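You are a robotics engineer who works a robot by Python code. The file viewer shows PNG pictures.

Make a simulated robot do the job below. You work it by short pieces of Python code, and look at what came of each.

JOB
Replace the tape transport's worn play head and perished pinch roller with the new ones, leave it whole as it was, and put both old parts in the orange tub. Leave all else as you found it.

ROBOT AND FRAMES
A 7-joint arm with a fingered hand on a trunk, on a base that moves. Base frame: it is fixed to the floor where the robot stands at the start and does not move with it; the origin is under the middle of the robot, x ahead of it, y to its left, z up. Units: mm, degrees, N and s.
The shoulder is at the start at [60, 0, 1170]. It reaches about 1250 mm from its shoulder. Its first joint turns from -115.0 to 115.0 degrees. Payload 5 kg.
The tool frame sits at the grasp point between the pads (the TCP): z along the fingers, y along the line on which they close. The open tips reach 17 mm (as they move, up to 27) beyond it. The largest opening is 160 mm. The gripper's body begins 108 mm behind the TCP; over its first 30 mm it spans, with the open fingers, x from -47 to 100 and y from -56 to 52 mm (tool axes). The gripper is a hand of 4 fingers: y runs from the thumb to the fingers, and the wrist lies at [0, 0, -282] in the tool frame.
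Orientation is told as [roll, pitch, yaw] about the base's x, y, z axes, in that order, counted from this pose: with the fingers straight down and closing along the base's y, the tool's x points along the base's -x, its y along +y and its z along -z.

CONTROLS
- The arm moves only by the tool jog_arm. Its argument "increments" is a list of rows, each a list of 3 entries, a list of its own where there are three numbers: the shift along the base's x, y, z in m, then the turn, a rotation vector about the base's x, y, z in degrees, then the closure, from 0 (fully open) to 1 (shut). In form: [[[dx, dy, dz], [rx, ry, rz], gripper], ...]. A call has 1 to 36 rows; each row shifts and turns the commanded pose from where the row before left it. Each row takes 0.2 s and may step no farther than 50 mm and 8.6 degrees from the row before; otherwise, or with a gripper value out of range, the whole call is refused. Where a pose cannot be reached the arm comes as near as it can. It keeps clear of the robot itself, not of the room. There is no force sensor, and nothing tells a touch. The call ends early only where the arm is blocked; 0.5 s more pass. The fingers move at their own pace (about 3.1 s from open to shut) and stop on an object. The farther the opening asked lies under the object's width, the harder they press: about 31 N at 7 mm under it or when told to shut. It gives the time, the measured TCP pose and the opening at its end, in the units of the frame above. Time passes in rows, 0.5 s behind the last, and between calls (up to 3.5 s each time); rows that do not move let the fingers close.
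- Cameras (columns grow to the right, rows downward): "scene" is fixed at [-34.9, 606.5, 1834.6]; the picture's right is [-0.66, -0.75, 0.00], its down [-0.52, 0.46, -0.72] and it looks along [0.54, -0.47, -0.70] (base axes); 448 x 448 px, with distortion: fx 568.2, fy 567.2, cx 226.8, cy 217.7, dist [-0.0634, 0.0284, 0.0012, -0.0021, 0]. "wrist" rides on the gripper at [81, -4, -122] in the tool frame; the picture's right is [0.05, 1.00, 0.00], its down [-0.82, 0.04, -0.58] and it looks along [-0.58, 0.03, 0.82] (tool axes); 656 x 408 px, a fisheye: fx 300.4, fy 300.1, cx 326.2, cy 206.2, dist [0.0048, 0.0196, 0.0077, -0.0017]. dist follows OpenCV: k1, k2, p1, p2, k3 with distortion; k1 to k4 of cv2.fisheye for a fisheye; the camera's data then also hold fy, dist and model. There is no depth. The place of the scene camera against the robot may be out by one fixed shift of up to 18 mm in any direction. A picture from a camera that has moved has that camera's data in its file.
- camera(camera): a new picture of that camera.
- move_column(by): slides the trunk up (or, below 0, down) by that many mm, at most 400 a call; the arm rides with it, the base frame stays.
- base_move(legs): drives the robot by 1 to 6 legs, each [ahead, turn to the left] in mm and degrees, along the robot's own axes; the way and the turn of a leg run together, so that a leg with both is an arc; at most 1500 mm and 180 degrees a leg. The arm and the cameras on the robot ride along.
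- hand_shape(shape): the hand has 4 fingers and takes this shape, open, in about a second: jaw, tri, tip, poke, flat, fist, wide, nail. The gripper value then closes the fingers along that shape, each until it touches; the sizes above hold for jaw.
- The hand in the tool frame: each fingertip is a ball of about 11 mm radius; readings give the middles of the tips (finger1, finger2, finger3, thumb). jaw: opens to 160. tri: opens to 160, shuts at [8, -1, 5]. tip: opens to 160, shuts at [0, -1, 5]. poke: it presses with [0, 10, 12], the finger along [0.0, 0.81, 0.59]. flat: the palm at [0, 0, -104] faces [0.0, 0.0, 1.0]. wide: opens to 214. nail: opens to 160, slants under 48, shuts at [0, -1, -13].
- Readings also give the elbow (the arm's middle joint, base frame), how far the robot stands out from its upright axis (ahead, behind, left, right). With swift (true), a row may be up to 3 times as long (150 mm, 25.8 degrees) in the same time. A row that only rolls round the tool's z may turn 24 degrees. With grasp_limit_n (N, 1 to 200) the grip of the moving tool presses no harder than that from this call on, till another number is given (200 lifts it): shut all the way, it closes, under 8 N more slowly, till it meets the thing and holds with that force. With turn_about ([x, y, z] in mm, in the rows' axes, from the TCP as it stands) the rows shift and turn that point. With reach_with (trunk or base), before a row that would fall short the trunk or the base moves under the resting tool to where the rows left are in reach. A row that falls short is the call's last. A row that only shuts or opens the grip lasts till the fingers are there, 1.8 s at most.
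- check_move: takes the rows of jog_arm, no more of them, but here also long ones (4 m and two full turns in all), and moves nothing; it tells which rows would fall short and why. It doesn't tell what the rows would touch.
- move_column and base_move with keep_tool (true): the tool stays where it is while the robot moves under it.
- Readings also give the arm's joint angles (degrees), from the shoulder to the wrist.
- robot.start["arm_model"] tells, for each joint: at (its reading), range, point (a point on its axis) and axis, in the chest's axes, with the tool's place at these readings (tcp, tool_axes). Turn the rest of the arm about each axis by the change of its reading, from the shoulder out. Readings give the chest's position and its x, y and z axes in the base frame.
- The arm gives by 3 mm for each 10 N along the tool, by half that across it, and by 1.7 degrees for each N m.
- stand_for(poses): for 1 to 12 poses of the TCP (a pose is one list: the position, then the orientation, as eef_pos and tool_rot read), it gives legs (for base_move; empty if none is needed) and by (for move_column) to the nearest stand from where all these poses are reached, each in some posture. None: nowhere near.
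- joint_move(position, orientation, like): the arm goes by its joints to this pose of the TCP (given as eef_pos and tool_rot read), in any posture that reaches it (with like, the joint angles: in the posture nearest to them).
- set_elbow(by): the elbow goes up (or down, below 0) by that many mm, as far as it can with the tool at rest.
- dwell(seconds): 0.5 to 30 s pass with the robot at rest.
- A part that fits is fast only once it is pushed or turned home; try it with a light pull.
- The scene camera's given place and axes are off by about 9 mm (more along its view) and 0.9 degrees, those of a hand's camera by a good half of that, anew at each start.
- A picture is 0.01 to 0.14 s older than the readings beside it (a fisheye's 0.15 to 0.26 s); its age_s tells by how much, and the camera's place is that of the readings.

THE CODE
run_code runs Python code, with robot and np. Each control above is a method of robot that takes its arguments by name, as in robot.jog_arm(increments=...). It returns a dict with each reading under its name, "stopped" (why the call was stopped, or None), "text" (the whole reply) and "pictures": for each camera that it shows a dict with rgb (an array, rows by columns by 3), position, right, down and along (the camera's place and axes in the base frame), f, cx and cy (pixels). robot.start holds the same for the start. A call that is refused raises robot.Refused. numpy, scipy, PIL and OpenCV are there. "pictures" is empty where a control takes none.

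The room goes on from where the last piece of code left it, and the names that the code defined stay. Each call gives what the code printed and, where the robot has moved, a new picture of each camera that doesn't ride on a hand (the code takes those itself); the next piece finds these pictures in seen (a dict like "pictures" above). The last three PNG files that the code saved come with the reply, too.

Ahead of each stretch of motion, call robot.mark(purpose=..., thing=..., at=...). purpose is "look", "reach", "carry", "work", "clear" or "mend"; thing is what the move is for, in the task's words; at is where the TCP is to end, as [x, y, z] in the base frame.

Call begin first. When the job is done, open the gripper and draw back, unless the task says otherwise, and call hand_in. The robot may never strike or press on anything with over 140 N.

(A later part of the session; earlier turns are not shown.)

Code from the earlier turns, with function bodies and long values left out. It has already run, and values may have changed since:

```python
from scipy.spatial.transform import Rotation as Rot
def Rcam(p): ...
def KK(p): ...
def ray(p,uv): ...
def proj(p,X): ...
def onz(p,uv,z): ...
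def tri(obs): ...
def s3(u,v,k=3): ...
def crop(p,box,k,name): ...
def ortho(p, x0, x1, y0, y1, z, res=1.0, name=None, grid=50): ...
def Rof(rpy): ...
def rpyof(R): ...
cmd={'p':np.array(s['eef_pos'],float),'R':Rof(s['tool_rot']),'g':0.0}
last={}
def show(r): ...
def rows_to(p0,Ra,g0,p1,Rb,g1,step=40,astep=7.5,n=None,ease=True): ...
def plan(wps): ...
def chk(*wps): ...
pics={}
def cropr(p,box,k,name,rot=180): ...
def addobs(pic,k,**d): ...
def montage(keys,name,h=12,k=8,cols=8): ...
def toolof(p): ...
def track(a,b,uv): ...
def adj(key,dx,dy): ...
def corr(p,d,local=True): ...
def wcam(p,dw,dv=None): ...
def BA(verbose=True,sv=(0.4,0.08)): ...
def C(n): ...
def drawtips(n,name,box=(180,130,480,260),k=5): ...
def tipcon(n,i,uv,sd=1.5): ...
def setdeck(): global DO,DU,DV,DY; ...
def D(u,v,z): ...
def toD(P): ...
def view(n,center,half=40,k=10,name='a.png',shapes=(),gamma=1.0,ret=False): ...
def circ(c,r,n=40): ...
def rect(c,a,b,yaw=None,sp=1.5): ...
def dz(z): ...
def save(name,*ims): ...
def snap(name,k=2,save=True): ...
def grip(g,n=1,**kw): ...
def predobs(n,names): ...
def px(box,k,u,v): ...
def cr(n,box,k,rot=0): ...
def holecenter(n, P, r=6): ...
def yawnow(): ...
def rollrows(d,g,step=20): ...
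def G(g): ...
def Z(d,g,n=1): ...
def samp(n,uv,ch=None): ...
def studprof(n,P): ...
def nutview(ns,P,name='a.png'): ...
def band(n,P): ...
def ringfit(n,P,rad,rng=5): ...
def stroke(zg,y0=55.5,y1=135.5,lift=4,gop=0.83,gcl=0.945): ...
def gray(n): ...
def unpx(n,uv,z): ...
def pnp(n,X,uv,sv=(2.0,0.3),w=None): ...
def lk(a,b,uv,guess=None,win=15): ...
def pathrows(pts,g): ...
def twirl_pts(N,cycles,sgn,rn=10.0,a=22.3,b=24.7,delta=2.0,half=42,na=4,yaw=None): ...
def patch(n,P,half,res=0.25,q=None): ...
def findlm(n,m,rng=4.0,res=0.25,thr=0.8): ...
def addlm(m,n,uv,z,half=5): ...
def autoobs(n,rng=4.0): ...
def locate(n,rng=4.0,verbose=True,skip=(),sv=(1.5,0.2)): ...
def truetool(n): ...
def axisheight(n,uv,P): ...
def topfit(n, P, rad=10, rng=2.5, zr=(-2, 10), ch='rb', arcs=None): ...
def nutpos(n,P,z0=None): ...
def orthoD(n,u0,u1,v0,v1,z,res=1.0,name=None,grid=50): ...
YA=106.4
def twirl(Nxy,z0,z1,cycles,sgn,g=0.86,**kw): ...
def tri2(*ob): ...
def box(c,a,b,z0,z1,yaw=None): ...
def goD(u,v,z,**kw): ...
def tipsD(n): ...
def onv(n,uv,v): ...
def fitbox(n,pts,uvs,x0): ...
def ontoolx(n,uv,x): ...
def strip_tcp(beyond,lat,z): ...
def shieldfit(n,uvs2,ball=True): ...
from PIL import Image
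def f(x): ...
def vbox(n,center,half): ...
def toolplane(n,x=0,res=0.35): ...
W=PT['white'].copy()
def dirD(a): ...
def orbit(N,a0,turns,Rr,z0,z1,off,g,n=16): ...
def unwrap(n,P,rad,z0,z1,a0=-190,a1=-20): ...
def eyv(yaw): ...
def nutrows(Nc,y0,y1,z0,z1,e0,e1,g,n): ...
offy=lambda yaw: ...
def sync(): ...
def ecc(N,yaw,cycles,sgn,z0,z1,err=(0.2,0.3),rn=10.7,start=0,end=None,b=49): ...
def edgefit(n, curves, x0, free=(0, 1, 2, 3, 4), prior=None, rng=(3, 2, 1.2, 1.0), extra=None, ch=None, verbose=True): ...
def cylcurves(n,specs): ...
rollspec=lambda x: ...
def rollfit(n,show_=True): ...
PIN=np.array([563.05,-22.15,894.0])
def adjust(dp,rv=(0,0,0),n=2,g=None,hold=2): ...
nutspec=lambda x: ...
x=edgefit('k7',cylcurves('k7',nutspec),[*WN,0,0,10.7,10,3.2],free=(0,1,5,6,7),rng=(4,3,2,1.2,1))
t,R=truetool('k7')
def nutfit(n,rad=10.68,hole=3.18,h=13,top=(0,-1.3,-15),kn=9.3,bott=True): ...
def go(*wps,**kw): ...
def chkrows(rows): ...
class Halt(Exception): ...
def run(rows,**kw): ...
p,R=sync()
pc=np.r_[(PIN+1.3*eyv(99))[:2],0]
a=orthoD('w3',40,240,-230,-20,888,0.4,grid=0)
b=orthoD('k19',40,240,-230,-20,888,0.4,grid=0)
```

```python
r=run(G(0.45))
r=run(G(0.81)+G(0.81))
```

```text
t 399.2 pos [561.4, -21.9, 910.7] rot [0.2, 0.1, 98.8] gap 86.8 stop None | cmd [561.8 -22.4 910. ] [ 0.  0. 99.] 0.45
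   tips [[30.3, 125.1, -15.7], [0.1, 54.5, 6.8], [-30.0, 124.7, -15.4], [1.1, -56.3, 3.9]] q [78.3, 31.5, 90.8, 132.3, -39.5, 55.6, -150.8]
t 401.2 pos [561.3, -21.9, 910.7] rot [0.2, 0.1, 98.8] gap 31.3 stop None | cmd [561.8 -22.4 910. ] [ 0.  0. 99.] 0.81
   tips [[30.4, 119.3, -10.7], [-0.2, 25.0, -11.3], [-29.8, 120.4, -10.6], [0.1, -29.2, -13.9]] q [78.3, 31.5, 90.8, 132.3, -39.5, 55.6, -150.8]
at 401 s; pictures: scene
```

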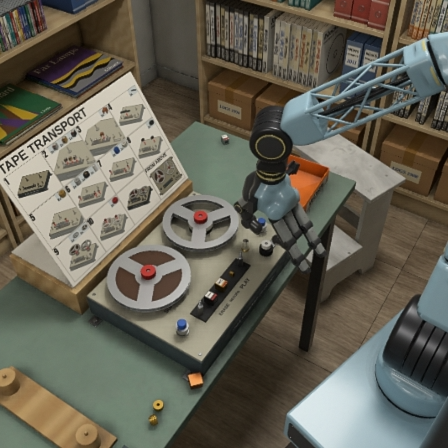

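```python
robot.mark(purpose='work',thing='white nut of the pinch roller',at=[PIN[0],PIN[1],878.5])
w=[dict(p=pc+np.array([0.4,-0.3,878.3]),n=5)]
chk(*w,dict(rot=[0,0,55]))
r=go(*w); run(G(0.81))
snap('k20',save=False); locate('k20',rng=5); print(tipsD('k20'),toD(PIN)); print(topfit('k20',W,10.7))
view('k20',W-dz(5),50,9,'a.png',shapes=[circ(PIN,2.05),circ(PIN-dz(0.4),10.68)])
```

```text
13 every row is in reach
fingertips at the last pose, as now bent (base frame): [[447.0, 22.0, 890.0], [542.0, -8.0, 891.0], [482.0, 71.0, 890.0], [586.0, -39.0, 893.0]]
t 402.8 pos [562.5, -20.7, 877.8] rot [0.2, 0.1, 98.8] gap 31.3 stop None | cmd [562.2 -22.7 878.3] [ 0.  0. 99.] 0.81
   tips [[30.0, 125.1, -15.8], [1.0, 26.5, -12.2], [-30.4, 123.3, -12.6], [0.0, -27.2, -14.3]] q [73.8, 32.4, 85.0, 133.9, -42.8, 52.0, -148.4]
t 403.0 pos [562.4, -20.8, 878.0] rot [0.2, 0.1, 98.8] gap 31.3 stop None | cmd [562.2 -22.7 878.3] [ 0.  0. 99.] 0.81
   tips [[30.0, 125.1, -15.8], [1.0, 26.5, -12.2], [-30.4, 123.3, -12.6], [0.0, -27.2, -14.3]] q [73.8, 32.4, 85.0, 133.9, -42.8, 52.0, -148.4]
k20 tool [561.68 -21.81 878.99] [ 0.16  0.09 98.94] err [-0.49  0.84  0.69]
k20 6 marks rms 0.25 true tcp [562.04 -21.88 878.69] [ 0.1   0.2  98.88] true-cmd [-0.13  0.77  0.39]
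[[-55.3, -139.1, 890.9], [-1.9, -145.0, 892.9]] [ -28.04909983 -142.0855079   894.        ]
894.22
at 403 s; pictures: scene, a.png
```

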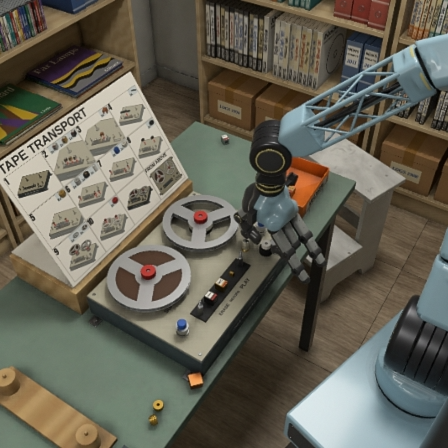

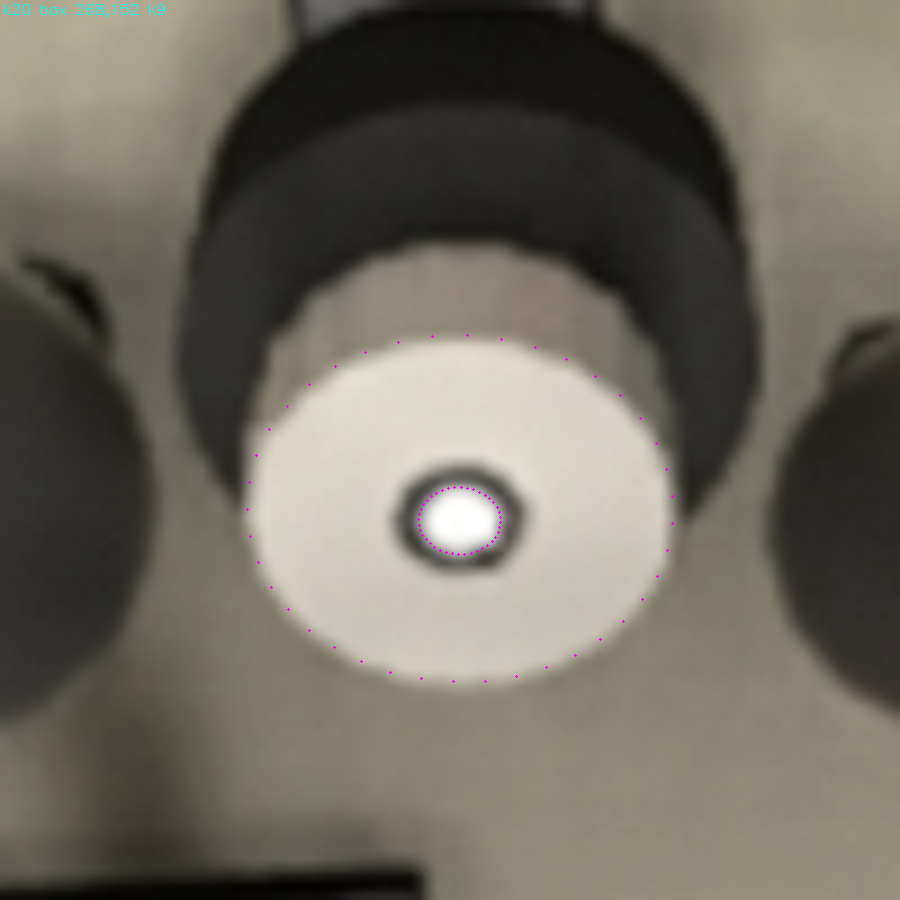

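```python
def nutdepth(n,P,rt=2.05,rh=3.18,z=None):
    z=P[2] if z is None else z
    a=edgefit(n,cylcurves(n,lambda x:[(x[5],0,[(-180,176)])]),[P[0],P[1],z,0,0,rh+0.1],free=(0,1,5),rng=(1.0,0.8,0.8),verbose=False)
    b=edgefit(n,cylcurves(n,lambda x:[(x[5],0,[(-180,176)])]),[a[0],a[1],z,0,0,rt-0.1],free=(0,1,5),rng=(0.8,0.8,0.8),verbose=False)
    v=a[:3]-C(n)['position']; h=v[:2]/-v[2]; d=(a[:2]-b[:2])@h/(h@h)
    print(n,'radii',a[5].round(2),b[5].round(2),'top above pin tip %.2f'%d,'cross %.2f'%(np.cross(h,a[:2]-b[:2])/np.linalg.norm(h)))
    return d
for n in('r1','r2','r3','r5','r6','k17','k18','k19','k20'):
    try: nutdepth(n,PIN if n!='r5' else unpx('r5',px(vbox('r5',W-dz(5),55),8,408,492),894))
    except Exception as e: print(n,e)
```

```text
r1 radii 3.19 1.77 top above pin tip 0.09 cross 0.05
r2 radii 3.21 1.9 top above pin tip 0.06 cross -0.00
r3 radii 3.18 1.87 top above pin tip 0.17 cross 0.05
r5 radii 3.29 2.05 top above pin tip 0.12 cross -0.03
r6 radii 3.21 1.87 top above pin tip 0.28 cross 0.02
k17 radii 3.18 1.87 top above pin tip 0.19 cross 0.14
k18 radii 3.23 1.98 top above pin tip -0.06 cross 0.02
k19 radii 3.22 1.89 top above pin tip -0.02 cross 0.03
k20 radii 3.23 2.02 top above pin tip -0.01 cross 0.03
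at 403 s; pictures: none, as the robot has not moved
```

```python
r=run(pathrows([cmd['p']+np.array([0,-0.4,-0.3])],0.86)+G(0.96),grasp_limit_n=25)
r=run(nutrows(PIN,99,75,878.0,877.8,[-0.2,0.6],[-0.2,0.6],0.96,4)+G(0.96))
snap('k21',save=False)
robot.mark(purpose='clear',thing='white nut of the pinch roller',at=[PIN[0],PIN[1],925])
r=run(G(0.83)+Z(21,0.82,3))
snap('k22',save=False); locate('k22',rng=5); nutdepth('k22',PIN)
view('k22',W-dz(5),50,9,'a.png',shapes=[circ(PIN,2.05),circ(PIN-dz(0.4),10.68)])
```

```text
t 404.4 pos [562.6, -21.1, 878.3] rot [0.1, 0.2, 98.8] gap 16.5 stop None | cmd [562.2 -23.1 878. ] [ 0.  0. 99.] 0.96
   tips [[30.5, 108.2, -2.9], [-0.1, 16.6, -12.5], [-30.2, 107.1, -2.4], [-0.5, -20.0, -15.1]] q [73.9, 32.4, 85.0, 133.9, -42.9, 51.9, -148.3]
t 405.8 pos [561.4, -22.2, 878.5] rot [0.0, 0.3, 75.2] gap 16.4 stop None | cmd [562.  -22.4 877.8] [ 0.  0. 75.] 0.96
   tips [[30.0, 96.0, 3.9], [-0.1, 16.6, -12.5], [-29.8, 95.6, 5.5], [0.0, -20.1, -16.0]] q [72.6, 26.5, 81.0, 134.0, -36.8, 47.9, -130.9]
k21 tool [562.62 -22.32 879.04] [-0.22  0.17 75.16] err [0.62 0.09 1.24]
t 407.9 pos [561.9, -20.8, 897.7] rot [-0.1, 0.3, 75.0] gap 28.3 stop None | cmd [562.  -22.4 898.8] [ 0.  0. 75.] 0.82
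   tips [[30.0, 125.1, -15.1], [0.4, 25.0, -12.4], [-30.7, 122.0, -11.8], [-0.1, -26.4, -14.4]] q [75.9, 25.7, 84.8, 133.0, -34.5, 50.1, -132.4]
k22 tool [561.94 -22.31 899.17] [-0.12  0.23 75.06] err [-0.05  0.1   0.37]
k22 11 marks rms 0.29 true tcp [562.05 -21.08 897.78] [-0.09  0.08 74.92] true-cmd [ 0.05  1.34 -1.02]
k22 radii 3.14 1.87 top above pin tip 0.05 cross 0.06
at 408 s; pictures: scene, a.png
```

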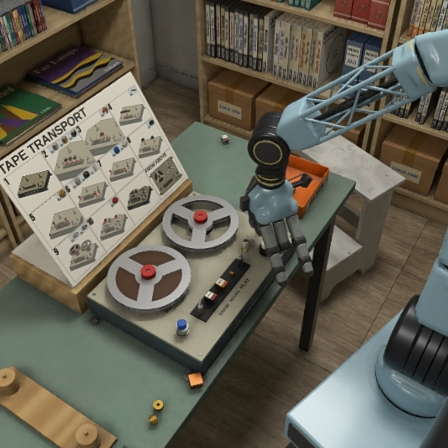

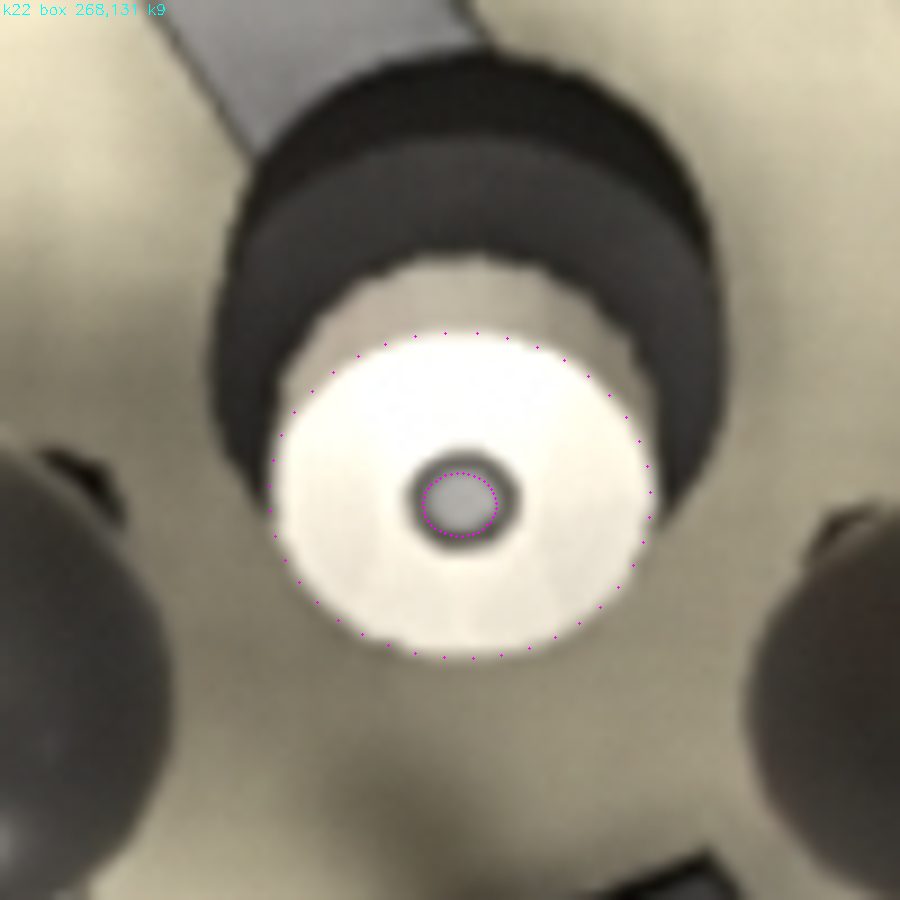

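```python
locate('k21',rng=5)
ims=[]
for n in('k18','k19','k20','k21','k22'):
    a=edgefit(n,cylcurves(n,lambda x:[(3.2,0,[(-180,176)])]),[PIN[0],PIN[1],894,0,0],free=(0,1),rng=(2,1,0.8),verbose=False)
    i=unwrap(n,a[:3],10.6,881,896,-170,-40).astype(float); m=i[60:110].mean((0,1)); ims.append(np.clip((i-m)*3.5+128,0,255).astype(np.uint8))
Image.fromarray(np.vstack(ims)).save('a.png')
```

```text
k21 10 marks rms 0.29 true tcp [561.81 -20.82 878.84] [-0.1   0.14 75.16] true-cmd [-0.19  1.59  1.04]
at 408 s; pictures: a.png
```

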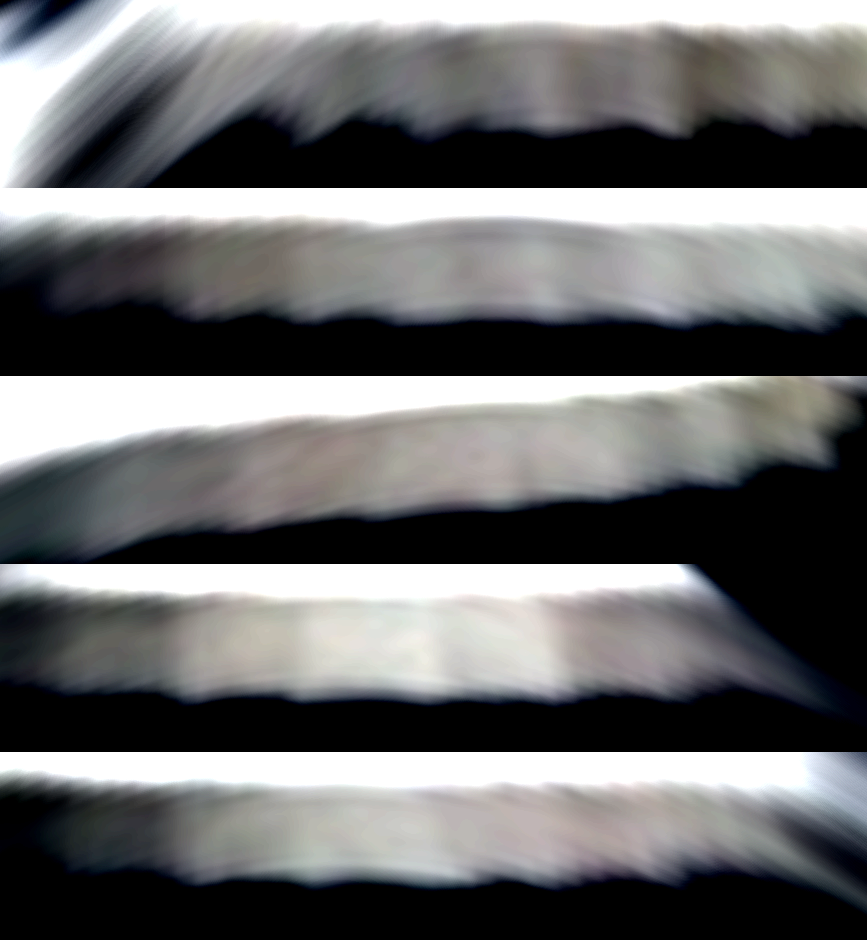

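```python
NH=np.array([998.2,-276.9,0]); YH=73.7
robot.mark(purpose='reach',thing='new play head',at=[NH[0],NH[1],802])
r=robot.move_column(by=170); show(r)
p,R=sync(); cmd['p']=p
ph=np.r_[(NH+1.2*eyv(YH))[:2],0]
w=[dict(p=ph+np.array([-40,20,880]),rot=[3,0,YH],g=0.78),dict(p=ph+dz(830),n=4)]
chk(*w,dict(p=ph+dz(801)))
```

```text
t 410.5 pos [561.9, -21.3, 1068.3] rot [0.0, 0.3, 75.0] gap 28.4 stop None | cmd [562.  -22.4 898.8] [ 0.  0. 75.] 0.82
   tips [[30.0, 125.1, -15.1], [0.4, 25.0, -12.4], [-30.1, 125.1, -14.7], [-0.1, -26.4, -14.4]] q [76.1, 25.3, 85.0, 132.8, -33.9, 50.2, -132.9]
sync [ 562.8  -21.4 1068.6] was [562.  -22.4 898.8] [[-0.2, -0.1, 0.1], [0.4, 0.2, -0.0], [0.2, -0.2, 0.9], [-0.4, 0.0, -1.0]]
20 every row is in reach
fingertips at the last pose, as now bent (base frame): [[869.0, -270.0, 823.0], [974.0, -270.0, 814.0], [886.0, -213.0, 823.0], [1023.0, -284.0, 814.0]]
at 410 s; pictures: scene
```

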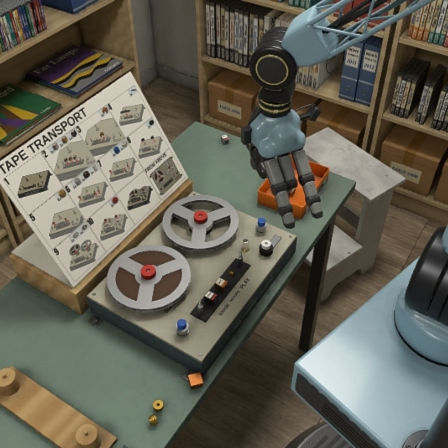

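```python
r=go(*w); run(G(0.78)*2)
snap('g1')
def boxcurves(n,a,b,h,edges):
    # x: top centre, rotvec x,y, yaw of the box's u axis ; edges: list of (p0,p1) in the box frame
    def cv(x):
        Rm=Rot.from_rotvec([x[3],x[4],0],degrees=True)*Rot.from_euler('z',x[5],degrees=True); out=[]
        for p0,p1 in (edges(x) if callable(edges) else edges):
            p0=np.array(p0,float);p1=np.array(p1,float); m=max(3,int(np.linalg.norm(p1-p0)/0.7))
            P=np.linspace(p0,p1,m); Q=P+(p1-p0)*0.01
            out.append((Rm.apply(P)+x[:3],Rm.apply(Q)+x[:3],0))
        return out
    return cv
def headedges(x,full=True):
    a,b,h=x[6]/2,x[7]/2,x[8]
    e=[((-a+1.5,-b,0),(a-1.5,-b,0)),((-a+1.5,b,0),(a-1.5,b,0)),((-a+1.5,-b,-h),(a-1.5,-b,-h))]
    if full: e+=[((a,-b+1.5,0),(a,b-1.5,0)),((-a,-b+1.5,0),(-a,b-1.5,0)),((a,-b,-1.5),(a,-b,-h+1.5)),((-a,-b,-1.5),(-a,-b,-h+1.5))]
    return e
for n,c,yw in(('o1',D(0,-41,885.5),DY),('g1',NH+dz(821),YH-90)):
    x=edgefit(n,boxcurves(n,0,0,0,headedges),[*c,0,0,yw,21.5,17.7,20],free=(0,1,5,6,7,8),rng=(3,2,1.2,1)); print(n,np.round(x,2),np.round(toD(x[:3]),2))
xh=x; t,R=truetool('g1'); print('in tool',R.T@(x[:3]-t))
view('g1',NH+dz(815),45,10,'a.png',shapes=[c[0] for c in boxcurves('g1',0,0,0,headedges)(x)])
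```

```text
t 414.7 pos [995.8, -276.8, 830.3] rot [3.0, 0.0, 73.7] gap 34.1 stop None | cmd [ 997.  -276.6  830. ] [ 3.  -0.  73.7] 0.78
   tips [[30.0, 125.1, -15.1], [0.4, 28.7, -11.6], [-30.1, 125.1, -14.7], [0.4, -29.9, -14.2]] q [34.2, 79.3, 48.9, 44.6, -50.5, 74.2, -163.9]
t 415.2 pos [996.0, -276.9, 830.5] rot [2.9, 0.0, 73.7] gap 34.1 stop None | cmd [ 997.  -276.6  830. ] [ 3.  -0.  73.7] 0.78
   tips [[30.0, 125.1, -15.1], [0.4, 28.7, -11.6], [-30.1, 125.1, -14.7], [0.4, -29.9, -14.2]] q [34.3, 79.2, 48.9, 44.7, -50.5, 74.0, -163.8]
g1 tool [ 996.24 -277.74  831.09] [ 2.92 -0.   73.7 ] err [-0.81 -1.18  1.09]
o1 n 144 rms 0.31 sd [0.03 0.03 0.22 0.06 0.06 0.28]
o1 [561.47  82.68 885.5    0.     0.    18.05  21.58  17.79  20.23] [ -0.12 -41.03 885.5 ]
Traceback (most recent call last):
  File "code158", line 19, in <module>
    x=edgefit(n,boxcurves(n,0,0,0,headedges),[*c,0,0,yw,21.5,17.7,20],free=(0,1,5,6,7,8),rng=(3,2,1.2,1)); print(n,np.round(x,2),np.round(toD(x[:3]),2))
  File "code132", line 23, in edgefit
    so=least_squares(f,x[list(free)],loss='soft_l1',f_scale=0.25); x[list(free)]=so.x
  File "code132", line 20, in f
    for (P,Q,pol),(U,nr,ok) in zip(curves(xx),obs_): e+=list((((proj(q,P)-U)*nr).sum(1))[ok])
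                                                                ~~~~~~~~~^~
ValueError: operands could not be broadcast together with shapes (4,2) (26,2)
at 415 s; pictures: scene, g1.png
```

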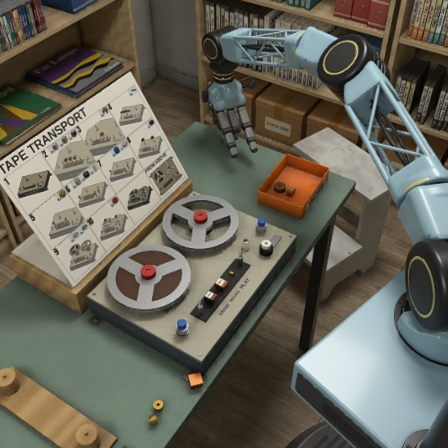

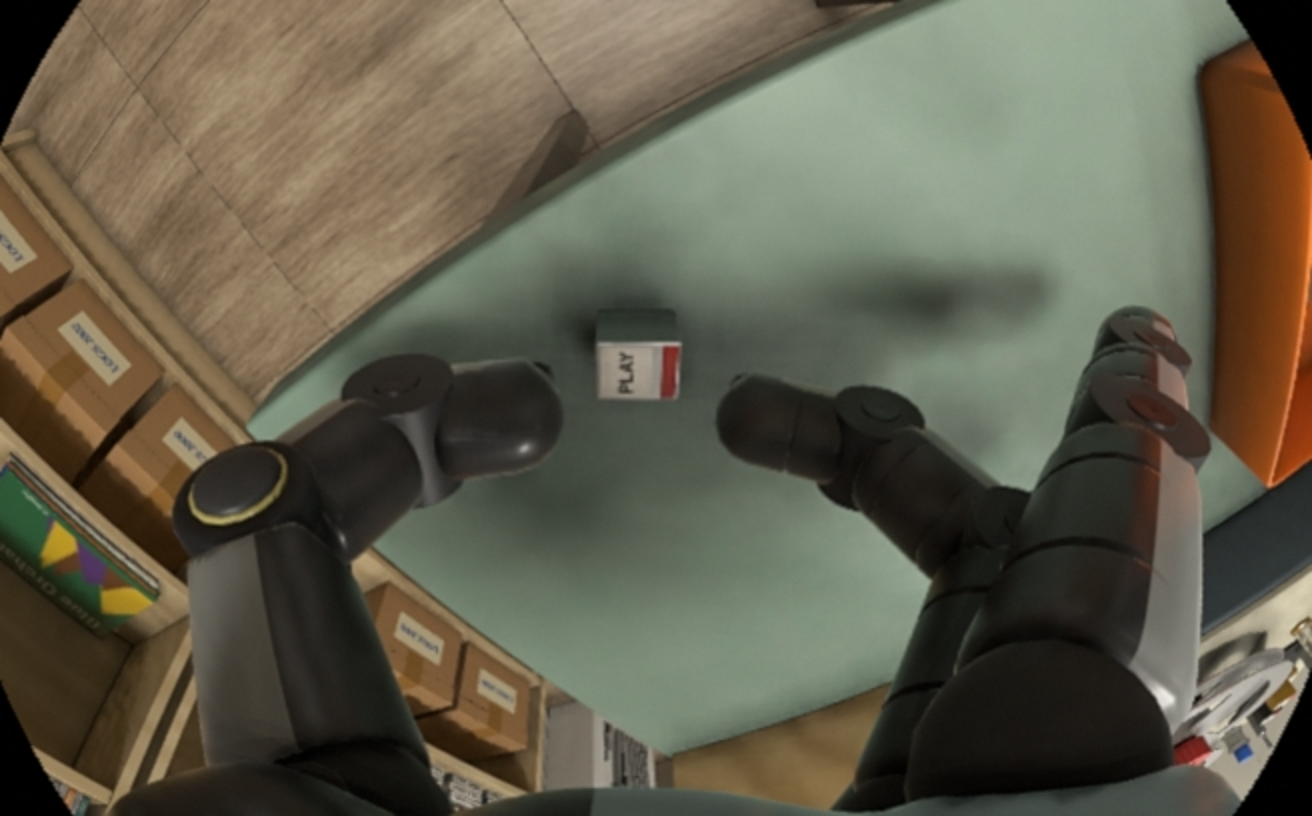

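```python
def boxcurves(n,edges,m=22):
    def cv(x):
        Rm=Rot.from_rotvec([x[3],x[4],0],degrees=True)*Rot.from_euler('z',x[5],degrees=True); out=[]
        for p0,p1 in (edges(x) if callable(edges) else edges):
            p0=np.array(p0,float);p1=np.array(p1,float)
            P=np.linspace(p0,p1,m); Q=P+(p1-p0)*0.01
            out.append((Rm.apply(P)+x[:3],Rm.apply(Q)+x[:3],0))
        return out
    return cv
x=edgefit('g1',boxcurves('g1',headedges),[*(NH+dz(821)),0,0,YH-90,21.5,17.7,20],free=(0,1,5),rng=(3,2,1.2,1)); print(np.round(x,2))
x=edgefit('g1',boxcurves('g1',headedges),x,free=(0,1,5,6,7,8),rng=(1.2,1)); print(np.round(x,2))
xh=x; t,R=truetool('g1'); print('in tool',R.T@(x[:3]-t))
a=view('g1',NH+dz(815),35,10,shapes=[c[0] for c in boxcurves('g1',headedges)(x)],ret=True)
xo=edgefit('o1',boxcurves('o1',headedges),[*D(0,-41,885.5),0,0,DY,21.5,17.7,20],free=(0,1,5,6,7,8),rng=(2,1.2,1)); print(np.round(xo,2))
b=view('o1',D(0,-41,880),35,10,shapes=[c[0] for c in boxcurves('o1',headedges)(xo)],ret=True)
Image.fromarray(np.hstack([a,b])).save('a.png')
```

```text
g1 n 135 rms 0.38 sd [0.04 0.04 0.35]
[ 997.43 -275.87  821.      0.      0.    -13.99   21.5    17.7    20.  ]
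g1 n 139 rms 0.34 sd [0.03 0.05 0.28 0.07 0.1  0.16]
[ 997.42 -275.96  821.      0.      0.    -14.17   21.72   17.32   20.12]
in tool [-2.04518451 -1.13835379 10.04618788]
o1 n 133 rms 0.32 sd [0.03 0.03 0.24 0.06 0.07 0.32]
[561.46  82.68 885.5    0.     0.    18.06  21.58  17.79  20.3 ]
at 415 s; pictures: a.png
```

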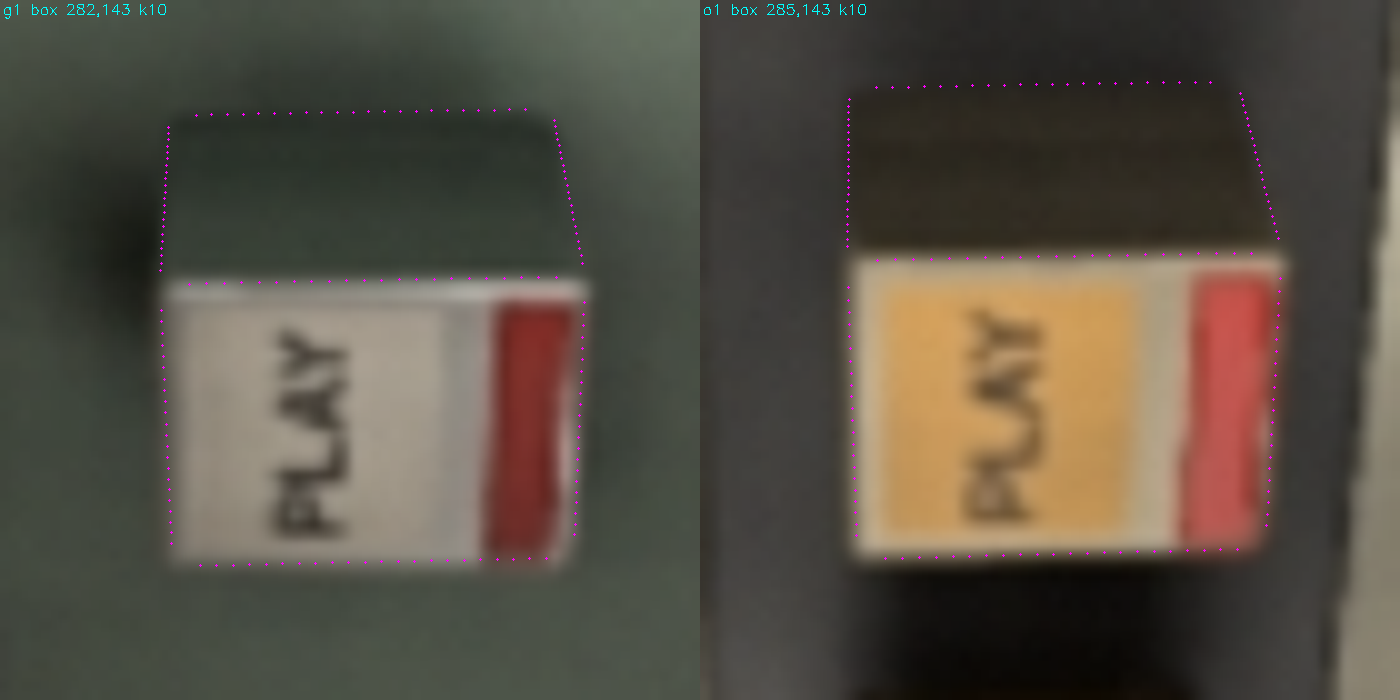

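```python
ex=np.array([np.cos(np.radians(74)),np.sin(np.radians(74)),0])
r=go(dict(p=cmd['p']*[1,1,0]+1.7*ex+dz(802.2),rot=[3,0,74],n=6,g=0.8))
rows=[[[0,0,(-1)**i*0.00015],[0,0,0],1.0] for i in range(4)]
robot.mark(purpose='carry',thing='new play head',at=D(-1.5,-41,867).tolist())
r=run(rows+Z(24,1.0,3),grasp_limit_n=28)
w=[goD(270,-460,905,n=3,ease=False),goD(160,-300,940,rot=[3,0,85],n=6,ease=False),goD(-1.5,-41,935,rot=[3,0,YA],n=10),goD(-1.5,-41,885,n=6)]
chk(*w)
snap('g2')
```

```text
t 416.9 pos [997.0, -275.6, 802.5] rot [3.0, 0.0, 73.7] gap 33.2 stop None | cmd [ 997.5 -274.9  802.2] [ 3.  0. 74.] 0.8
   tips [[30.0, 125.1, -15.1], [0.6, 27.2, -11.4], [-30.1, 125.1, -14.7], [0.0, -28.9, -12.8]] q [33.9, 81.6, 49.5, 43.6, -52.2, 73.2, -163.7]
t 419.7 pos [997.1, -275.2, 825.5] rot [3.0, 0.0, 73.7] gap 16.5 stop None | cmd [ 997.5 -274.9  826.2] [ 3.  0. 74.] 1.0
   tips [[29.7, 94.4, 4.6], [-0.2, 17.2, -12.5], [-30.0, 96.2, 4.0], [0.0, -22.4, -14.8]] q [34.3, 79.7, 49.6, 44.6, -51.4, 74.1, -163.4]
27 every row is in reach
fingertips at the last pose, as now bent (base frame): [[476.0, 27.0, 886.0], [544.0, 78.0, 899.0], [459.0, 84.0, 886.0], [581.0, 89.0, 899.0]]
g2 tool [ 996.74 -275.6   827.64] [ 2.95 -0.11 73.77] err [-0.78 -0.67  1.44]
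at 420 s; pictures: scene, g2.png
```

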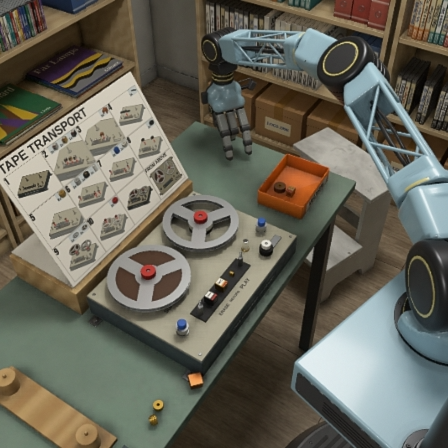

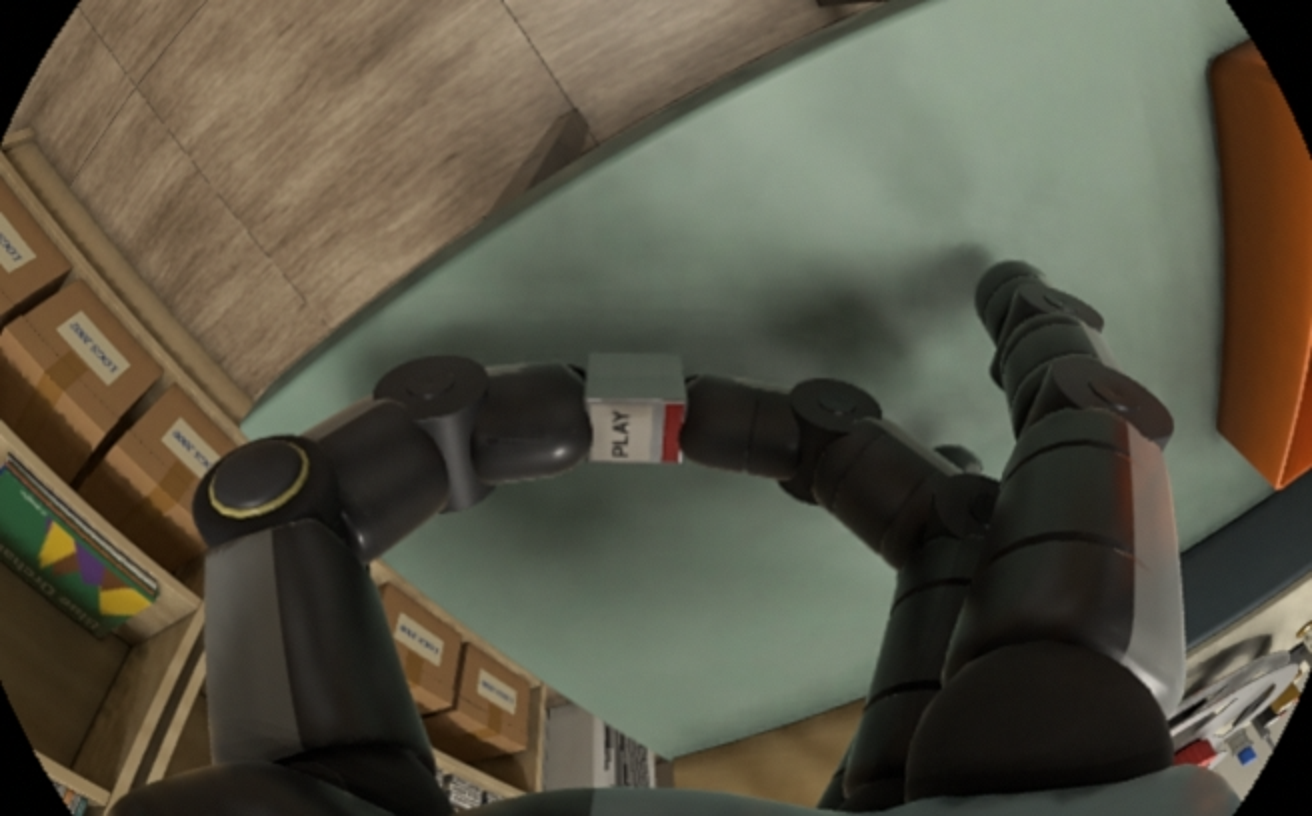

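```python
r=go(*w); run(G(1.0)*2)
snap('g3'); locate('g3',rng=5); print(tipsD('g3'))
def heldedges(x):
    a,b,h=21.6/2,17.6/2,20.15
    return [((-a+1.5,-b,0),(a-1.5,-b,0)),((-a+2.5,b,0),(a-2.5,b,0)),((-a+1.5,-b,-h),(a-1.5,-b,-h)),((a,-b,-0.5),(a,-b,-h+1.5)),((-a,-b,-0.5),(-a,-b,-h+1.5))]
def headfit(n,x0=None):
    t,R=truetool(n); c=t+R@np.array([0,-2,-18.8])
    x=edgefit(n,boxcurves(n,heldedges),[*c,0,0,rpyof(R)[2]-90] if x0 is None else x0,free=(0,1,2,3,4,5),rng=(3,2,1.2,1))
    Rm=Rot.from_rotvec([x[3],x[4],0],degrees=True); bot=x[:3]+Rm.apply([0,0,-20])
    print(' top',np.round(toD(x[:3]),2),'tilt(base)',np.round(x[3:5],2),'yaw-DY %.2f'%(x[5]-DY),'bottom',np.round(toD(bot),2),'top in tool',np.round(R.T@(x[:3]-t),2))
    return x,bot
for n in('o2','o3','o4','g3'): x,bot=headfit(n)
view('g3',truetool('g3')[0]+dz(4),45,10,'a.png',shapes=[c[0] for c in boxcurves('g3',heldedges)(x)]+box(D(0,-40.8,0),10,5.6,865.5,877),gamma=0.8)
```

```text
t 425.4 pos [559.5, 83.0, 885.3] rot [3.0, 0.0, 106.3] gap 16.0 stop None | cmd [560.1  82.3 885. ] [  3.    0.  106.4] 1.0
   tips [[29.7, 94.4, 4.6], [-0.2, 17.2, -12.5], [-30.3, 94.4, 5.3], [0.0, -22.4, -14.8]] q [38.7, 45.0, 58.3, 135.3, -65.0, 41.9, -125.6]
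t 425.8 pos [559.4, 83.1, 885.7] rot [3.0, 0.0, 106.3] gap 16.0 stop None | cmd [560.1  82.3 885. ] [  3.    0.  106.4] 1.0
   tips [[29.7, 94.4, 4.6], [-0.2, 17.2, -12.5], [-30.3, 94.4, 5.3], [0.0, -22.4, -14.8]] q [38.7, 45.0, 58.3, 135.3, -65.0, 41.9, -125.6]
g3 tool [560.23  82.1  885.67] [  2.91  -0.06 106.43] err [ 0.09 -0.22  0.67]
g3 10 marks rms 0.36 true tcp [559.14  82.36 884.54] [  2.93  -0.48 106.41] true-cmd [-1.    0.03 -0.46]
[[-19.0, -40.6, 897.9], [20.7, -40.8, 898.2]]
o2 n 85 rms 0.24 sd [0.07 0.13 0.18 0.22 0.3  0.32]
 top [  0.25 -41.88 886.7 ] tilt(base) [0.44 0.7 ] yaw-DY 0.33 bottom [  0.06 -41.66 866.7 ] top in tool [  1.57  -1.05 -20.41]
o3 n 85 rms 0.33 sd [0.09 0.15 0.23 0.25 0.55 0.52]
 top [  0.87 -41.06 905.8 ] tilt(base) [-0.5   1.31] yaw-DY 1.30 bottom [  0.38 -41.1  885.8 ] top in tool [  0.99  -1.13 -19.05]
o4 n 107 rms 0.30 sd [0.07 0.12 0.18 0.17 0.29 0.33]
 top [  1.17 -44.79 946.58] tilt(base) [ 0.19 -0.59] yaw-DY -0.24 bottom [  1.39 -44.79 926.58] top in tool [  0.97  -1.2  -19.07]
g3 n 110 rms 0.35 sd [0.08 0.15 0.22 0.23 0.47 0.46]
 top [  0.44 -42.31 906.29] tilt(base) [1.78 0.95] yaw-DY 0.12 bottom [  0.29 -41.62 886.3 ] top in tool [  1.45  -1.77 -21.88]
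at 426 s; pictures: scene, g3.png, a.png
```

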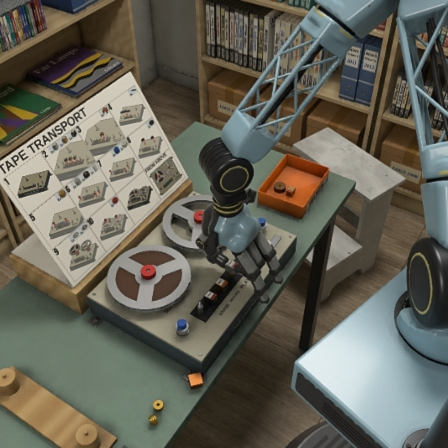

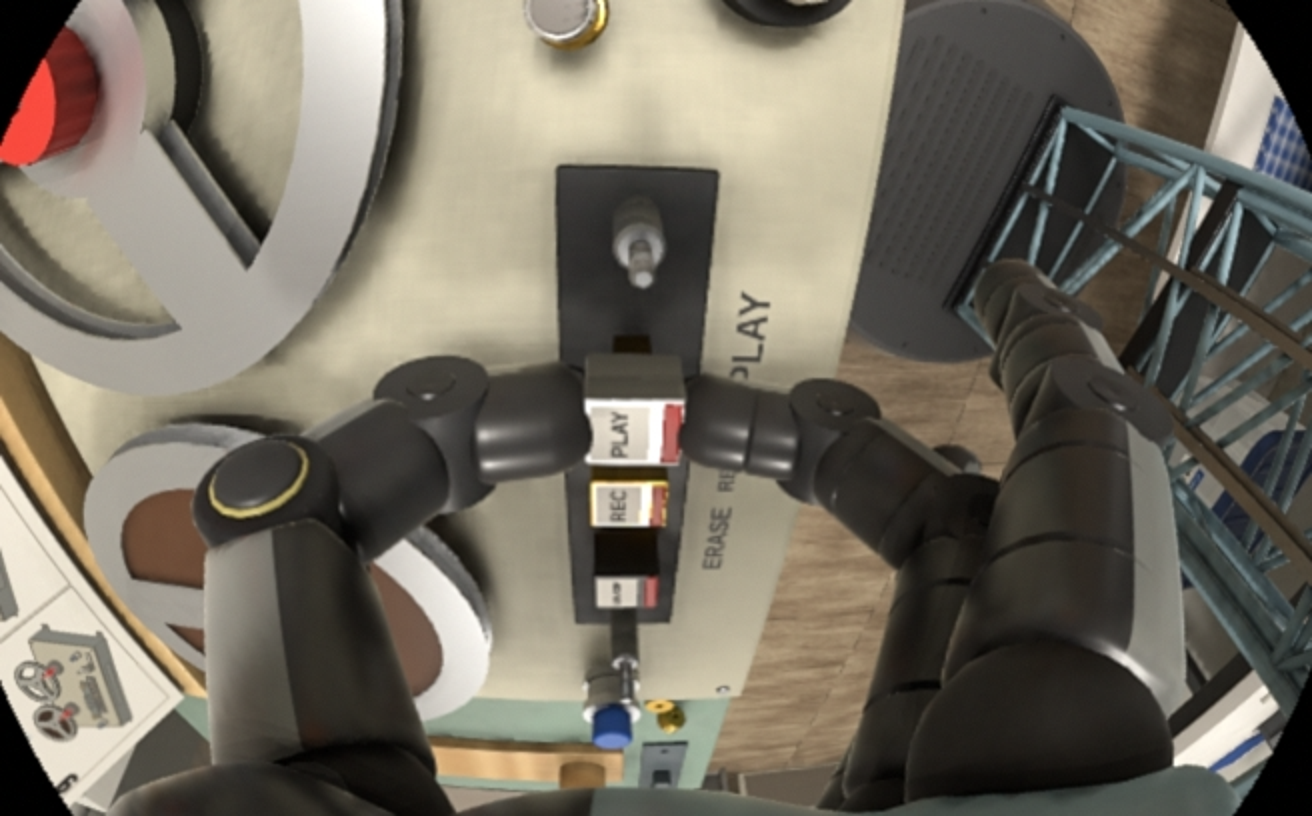

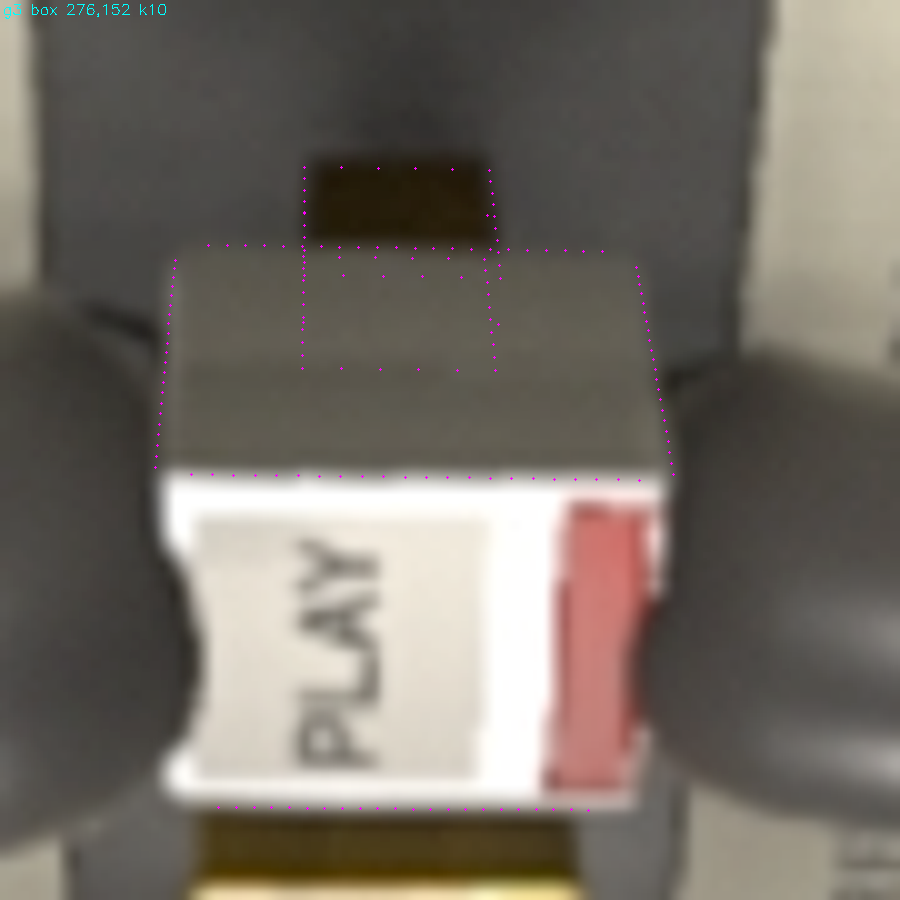

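```python
def headfit2(n,zt):
    t,R=truetool(n); c=t+R@np.array([0,-2,-zt])
    def ed(x):
        a,b,h=x[6]/2,x[7]/2,20.15
        return [((-a+1.5,-b,0),(a-1.5,-b,0)),((-a+2.5,b,0),(a-2.5,b,0)),((-a+1.5,-8.8,-h),(a-1.5,-8.8,-h)),((a,-b,-0.5),(a,-b,-h+1.5)),((-a,-b,-0.5),(-a,-b,-h+1.5))]
    x=edgefit(n,boxcurves(n,ed),[*c,0,0,rpyof(R)[2]-90,21.6,17.6],free=(0,1,3,4,5,6,7),rng=(3,2,1.2,1),verbose=False)
    Rm=Rot.from_rotvec([x[3],x[4],0],degrees=True); bot=x[:3]+Rm.apply([0,0,-20]); tl=np.array([x[3],x[4],0])
    print(n,'top',np.round(toD(x[:3]),2),'tilt(u,v)',np.round([tl@DU,tl@DV],2),'yaw-DY %.2f'%(x[5]-DY),'size',np.round(x[6:],2),'bottom',np.round(toD(bot),2))
    return x,bot
def pegfit(n):
    ed=[((-4,-3,0),(4,-3,0)),((5,-3,0.8),(5,-3,7)),((-5,-3,0.8),(-5,-3,7))]
    x=edgefit(n,boxcurves(n,ed),[*D(0,-41,865.5),0,0,DY],free=(0,1),rng=(2,1.2,1),verbose=False); print(n,'peg',np.round(toD(x[:3]),2)); return x[:3]
for n,zt in(('o2',19.1),('o3',18.9),('o4',18.9),('g2',19.0),('g3',19.0)): x,bot=headfit2(n,zt)
for n in('o3','o4','g3'): pg=pegfit(n)
```

```text
o2 top [  0.13 -40.86 885.33] tilt(u,v) [1.03 0.59] yaw-DY 0.31 size [21.97 17.73] bottom [ -0.07 -40.51 865.34]
o3 top [  0.89 -40.92 905.59] tilt(u,v) [-0.06 -0.75] yaw-DY -0.28 size [21.95 17.58] bottom [  1.15 -40.94 885.59]
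o4 top [  1.17 -44.64 946.36] tilt(u,v) [-0.1  -0.64] yaw-DY -0.34 size [21.68 17.65] bottom [  1.39 -44.67 926.36]
g2 top [ 319.2  -508.51  846.52] tilt(u,v) [ 2.3  -0.11] yaw-DY -32.45 size [22.   17.06] bottom [ 319.23 -507.71  826.53]
g3 top [  0.32 -40.08 903.41] tilt(u,v) [ 0.27 -0.04] yaw-DY -0.39 size [22.3  18.37] bottom [  0.33 -39.99 883.41]
o3 peg [  0.14 -41.05 865.5 ]
o4 peg [  0.13 -40.84 865.5 ]
g3 peg [  0.03 -41.38 865.5 ]
at 426 s; pictures: none, as the robot has not moved
```

```python
d=-0.4*DU-1.1*DV
r=run([[list(d/1000+np.array([0,0,-0.003])),[0,0,0.3],1.0]]+Z(-2,1.0,1)+G(1.0))
snap('g4',save=False); locate('g4'); x,bot=headfit2('g4',19.0); pg=pegfit('g4')
view('g4',truetool('g4')[0]+dz(4),45,10,'a.png',shapes=[c[0] for c in boxcurves('g4',heldedges)(x)]+box(D(0,-41,0),10,6,865.5,877),gamma=0.8)
```

```text
t 426.5 pos [559.0, 81.8, 879.9] rot [3.0, -0.1, 106.3] gap 16.0 stop None | cmd [560.1  81.2 880. ] [  3.    0.  106.7] 1.0
   tips [[29.7, 94.4, 4.6], [-0.2, 17.2, -12.5], [-30.3, 94.4, 5.3], [0.0, -22.4, -14.8]] q [38.4, 45.4, 57.6, 135.3, -65.8, 41.5, -125.2]
g4 tool [560.42  82.16 880.98] [  3.    -0.06 106.39] err [0.35 1.01 0.98]
g4 10 marks rms 0.28 true tcp [559.36  80.84 880.82] [  2.96  -0.55 106.38] true-cmd [-0.71 -0.32  0.82]
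g4 top [  0.02 -41.62 899.69] tilt(u,v) [ 0.41 -0.31] yaw-DY -0.53 size [22.24 18.35] bottom [  0.13 -41.47 879.69]
g4 peg [ -0.03 -39.36 865.5 ]
at 427 s; pictures: scene, a.png
```

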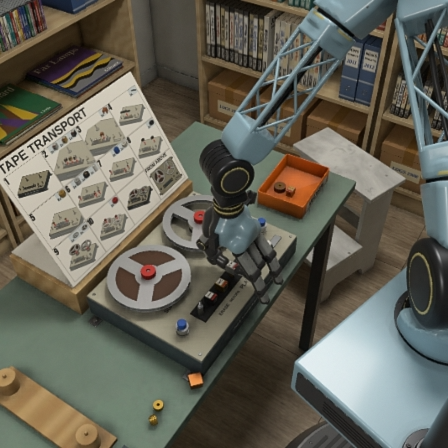

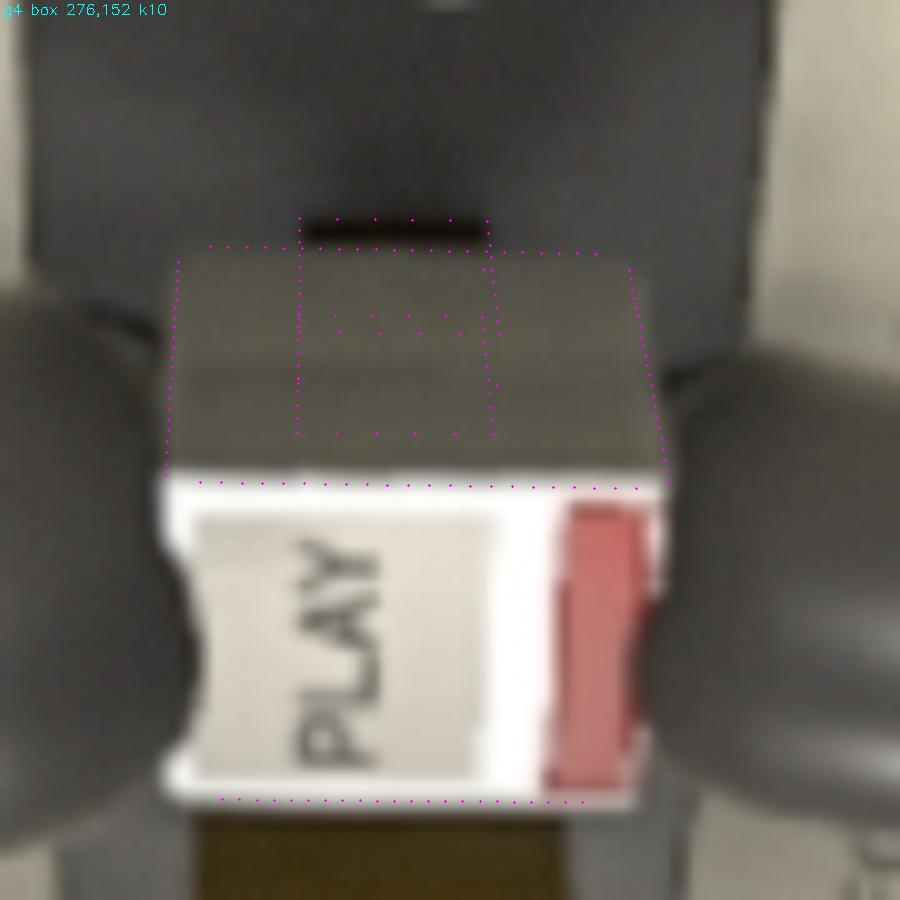

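```python
robot.mark(purpose='work',thing='new play head',at=D(-1.5,-41,865).tolist())
d=-0.2*DU+0.55*DV
r=run([[list(d/1000+np.array([0,0,-0.0015])),[0,0,0],1.0]]+Z(-6,1.0,3)+G(1.0))
snap('g5',save=False); locate('g5'); x,bot=headfit2('g5',19.0)
view('g5',truetool('g5')[0]+dz(4),45,10,'a.png',shapes=[c[0] for c in boxcurves('g5',heldedges)(x)],gamma=0.8)
```

```text
t 427.8 pos [559.0, 82.3, 873.1] rot [3.0, 0.0, 106.3] gap 16.0 stop None | cmd [559.7  81.6 872.5] [  3.    0.  106.7] 1.0
   tips [[29.7, 94.4, 4.6], [-0.2, 17.2, -12.5], [-30.3, 94.4, 5.3], [0.0, -22.4, -14.8]] q [37.5, 45.9, 56.6, 135.3, -66.9, 41.0, -124.2]
g5 tool [558.46  81.2  873.4 ] [  3.03   0.01 106.41] err [-1.26 -0.43  0.9 ]
g5 11 marks rms 0.31 true tcp [558.93  81.94 873.46] [  2.93  -0.38 106.4 ] true-cmd [-0.79  0.31  0.96]
g5 top [ -0.07 -40.48 892.33] tilt(u,v) [ 1.73 -1.15] yaw-DY -0.83 size [21.95 18.32] bottom [  0.33 -39.88 872.35]
at 428 s; pictures: scene, a.png
```

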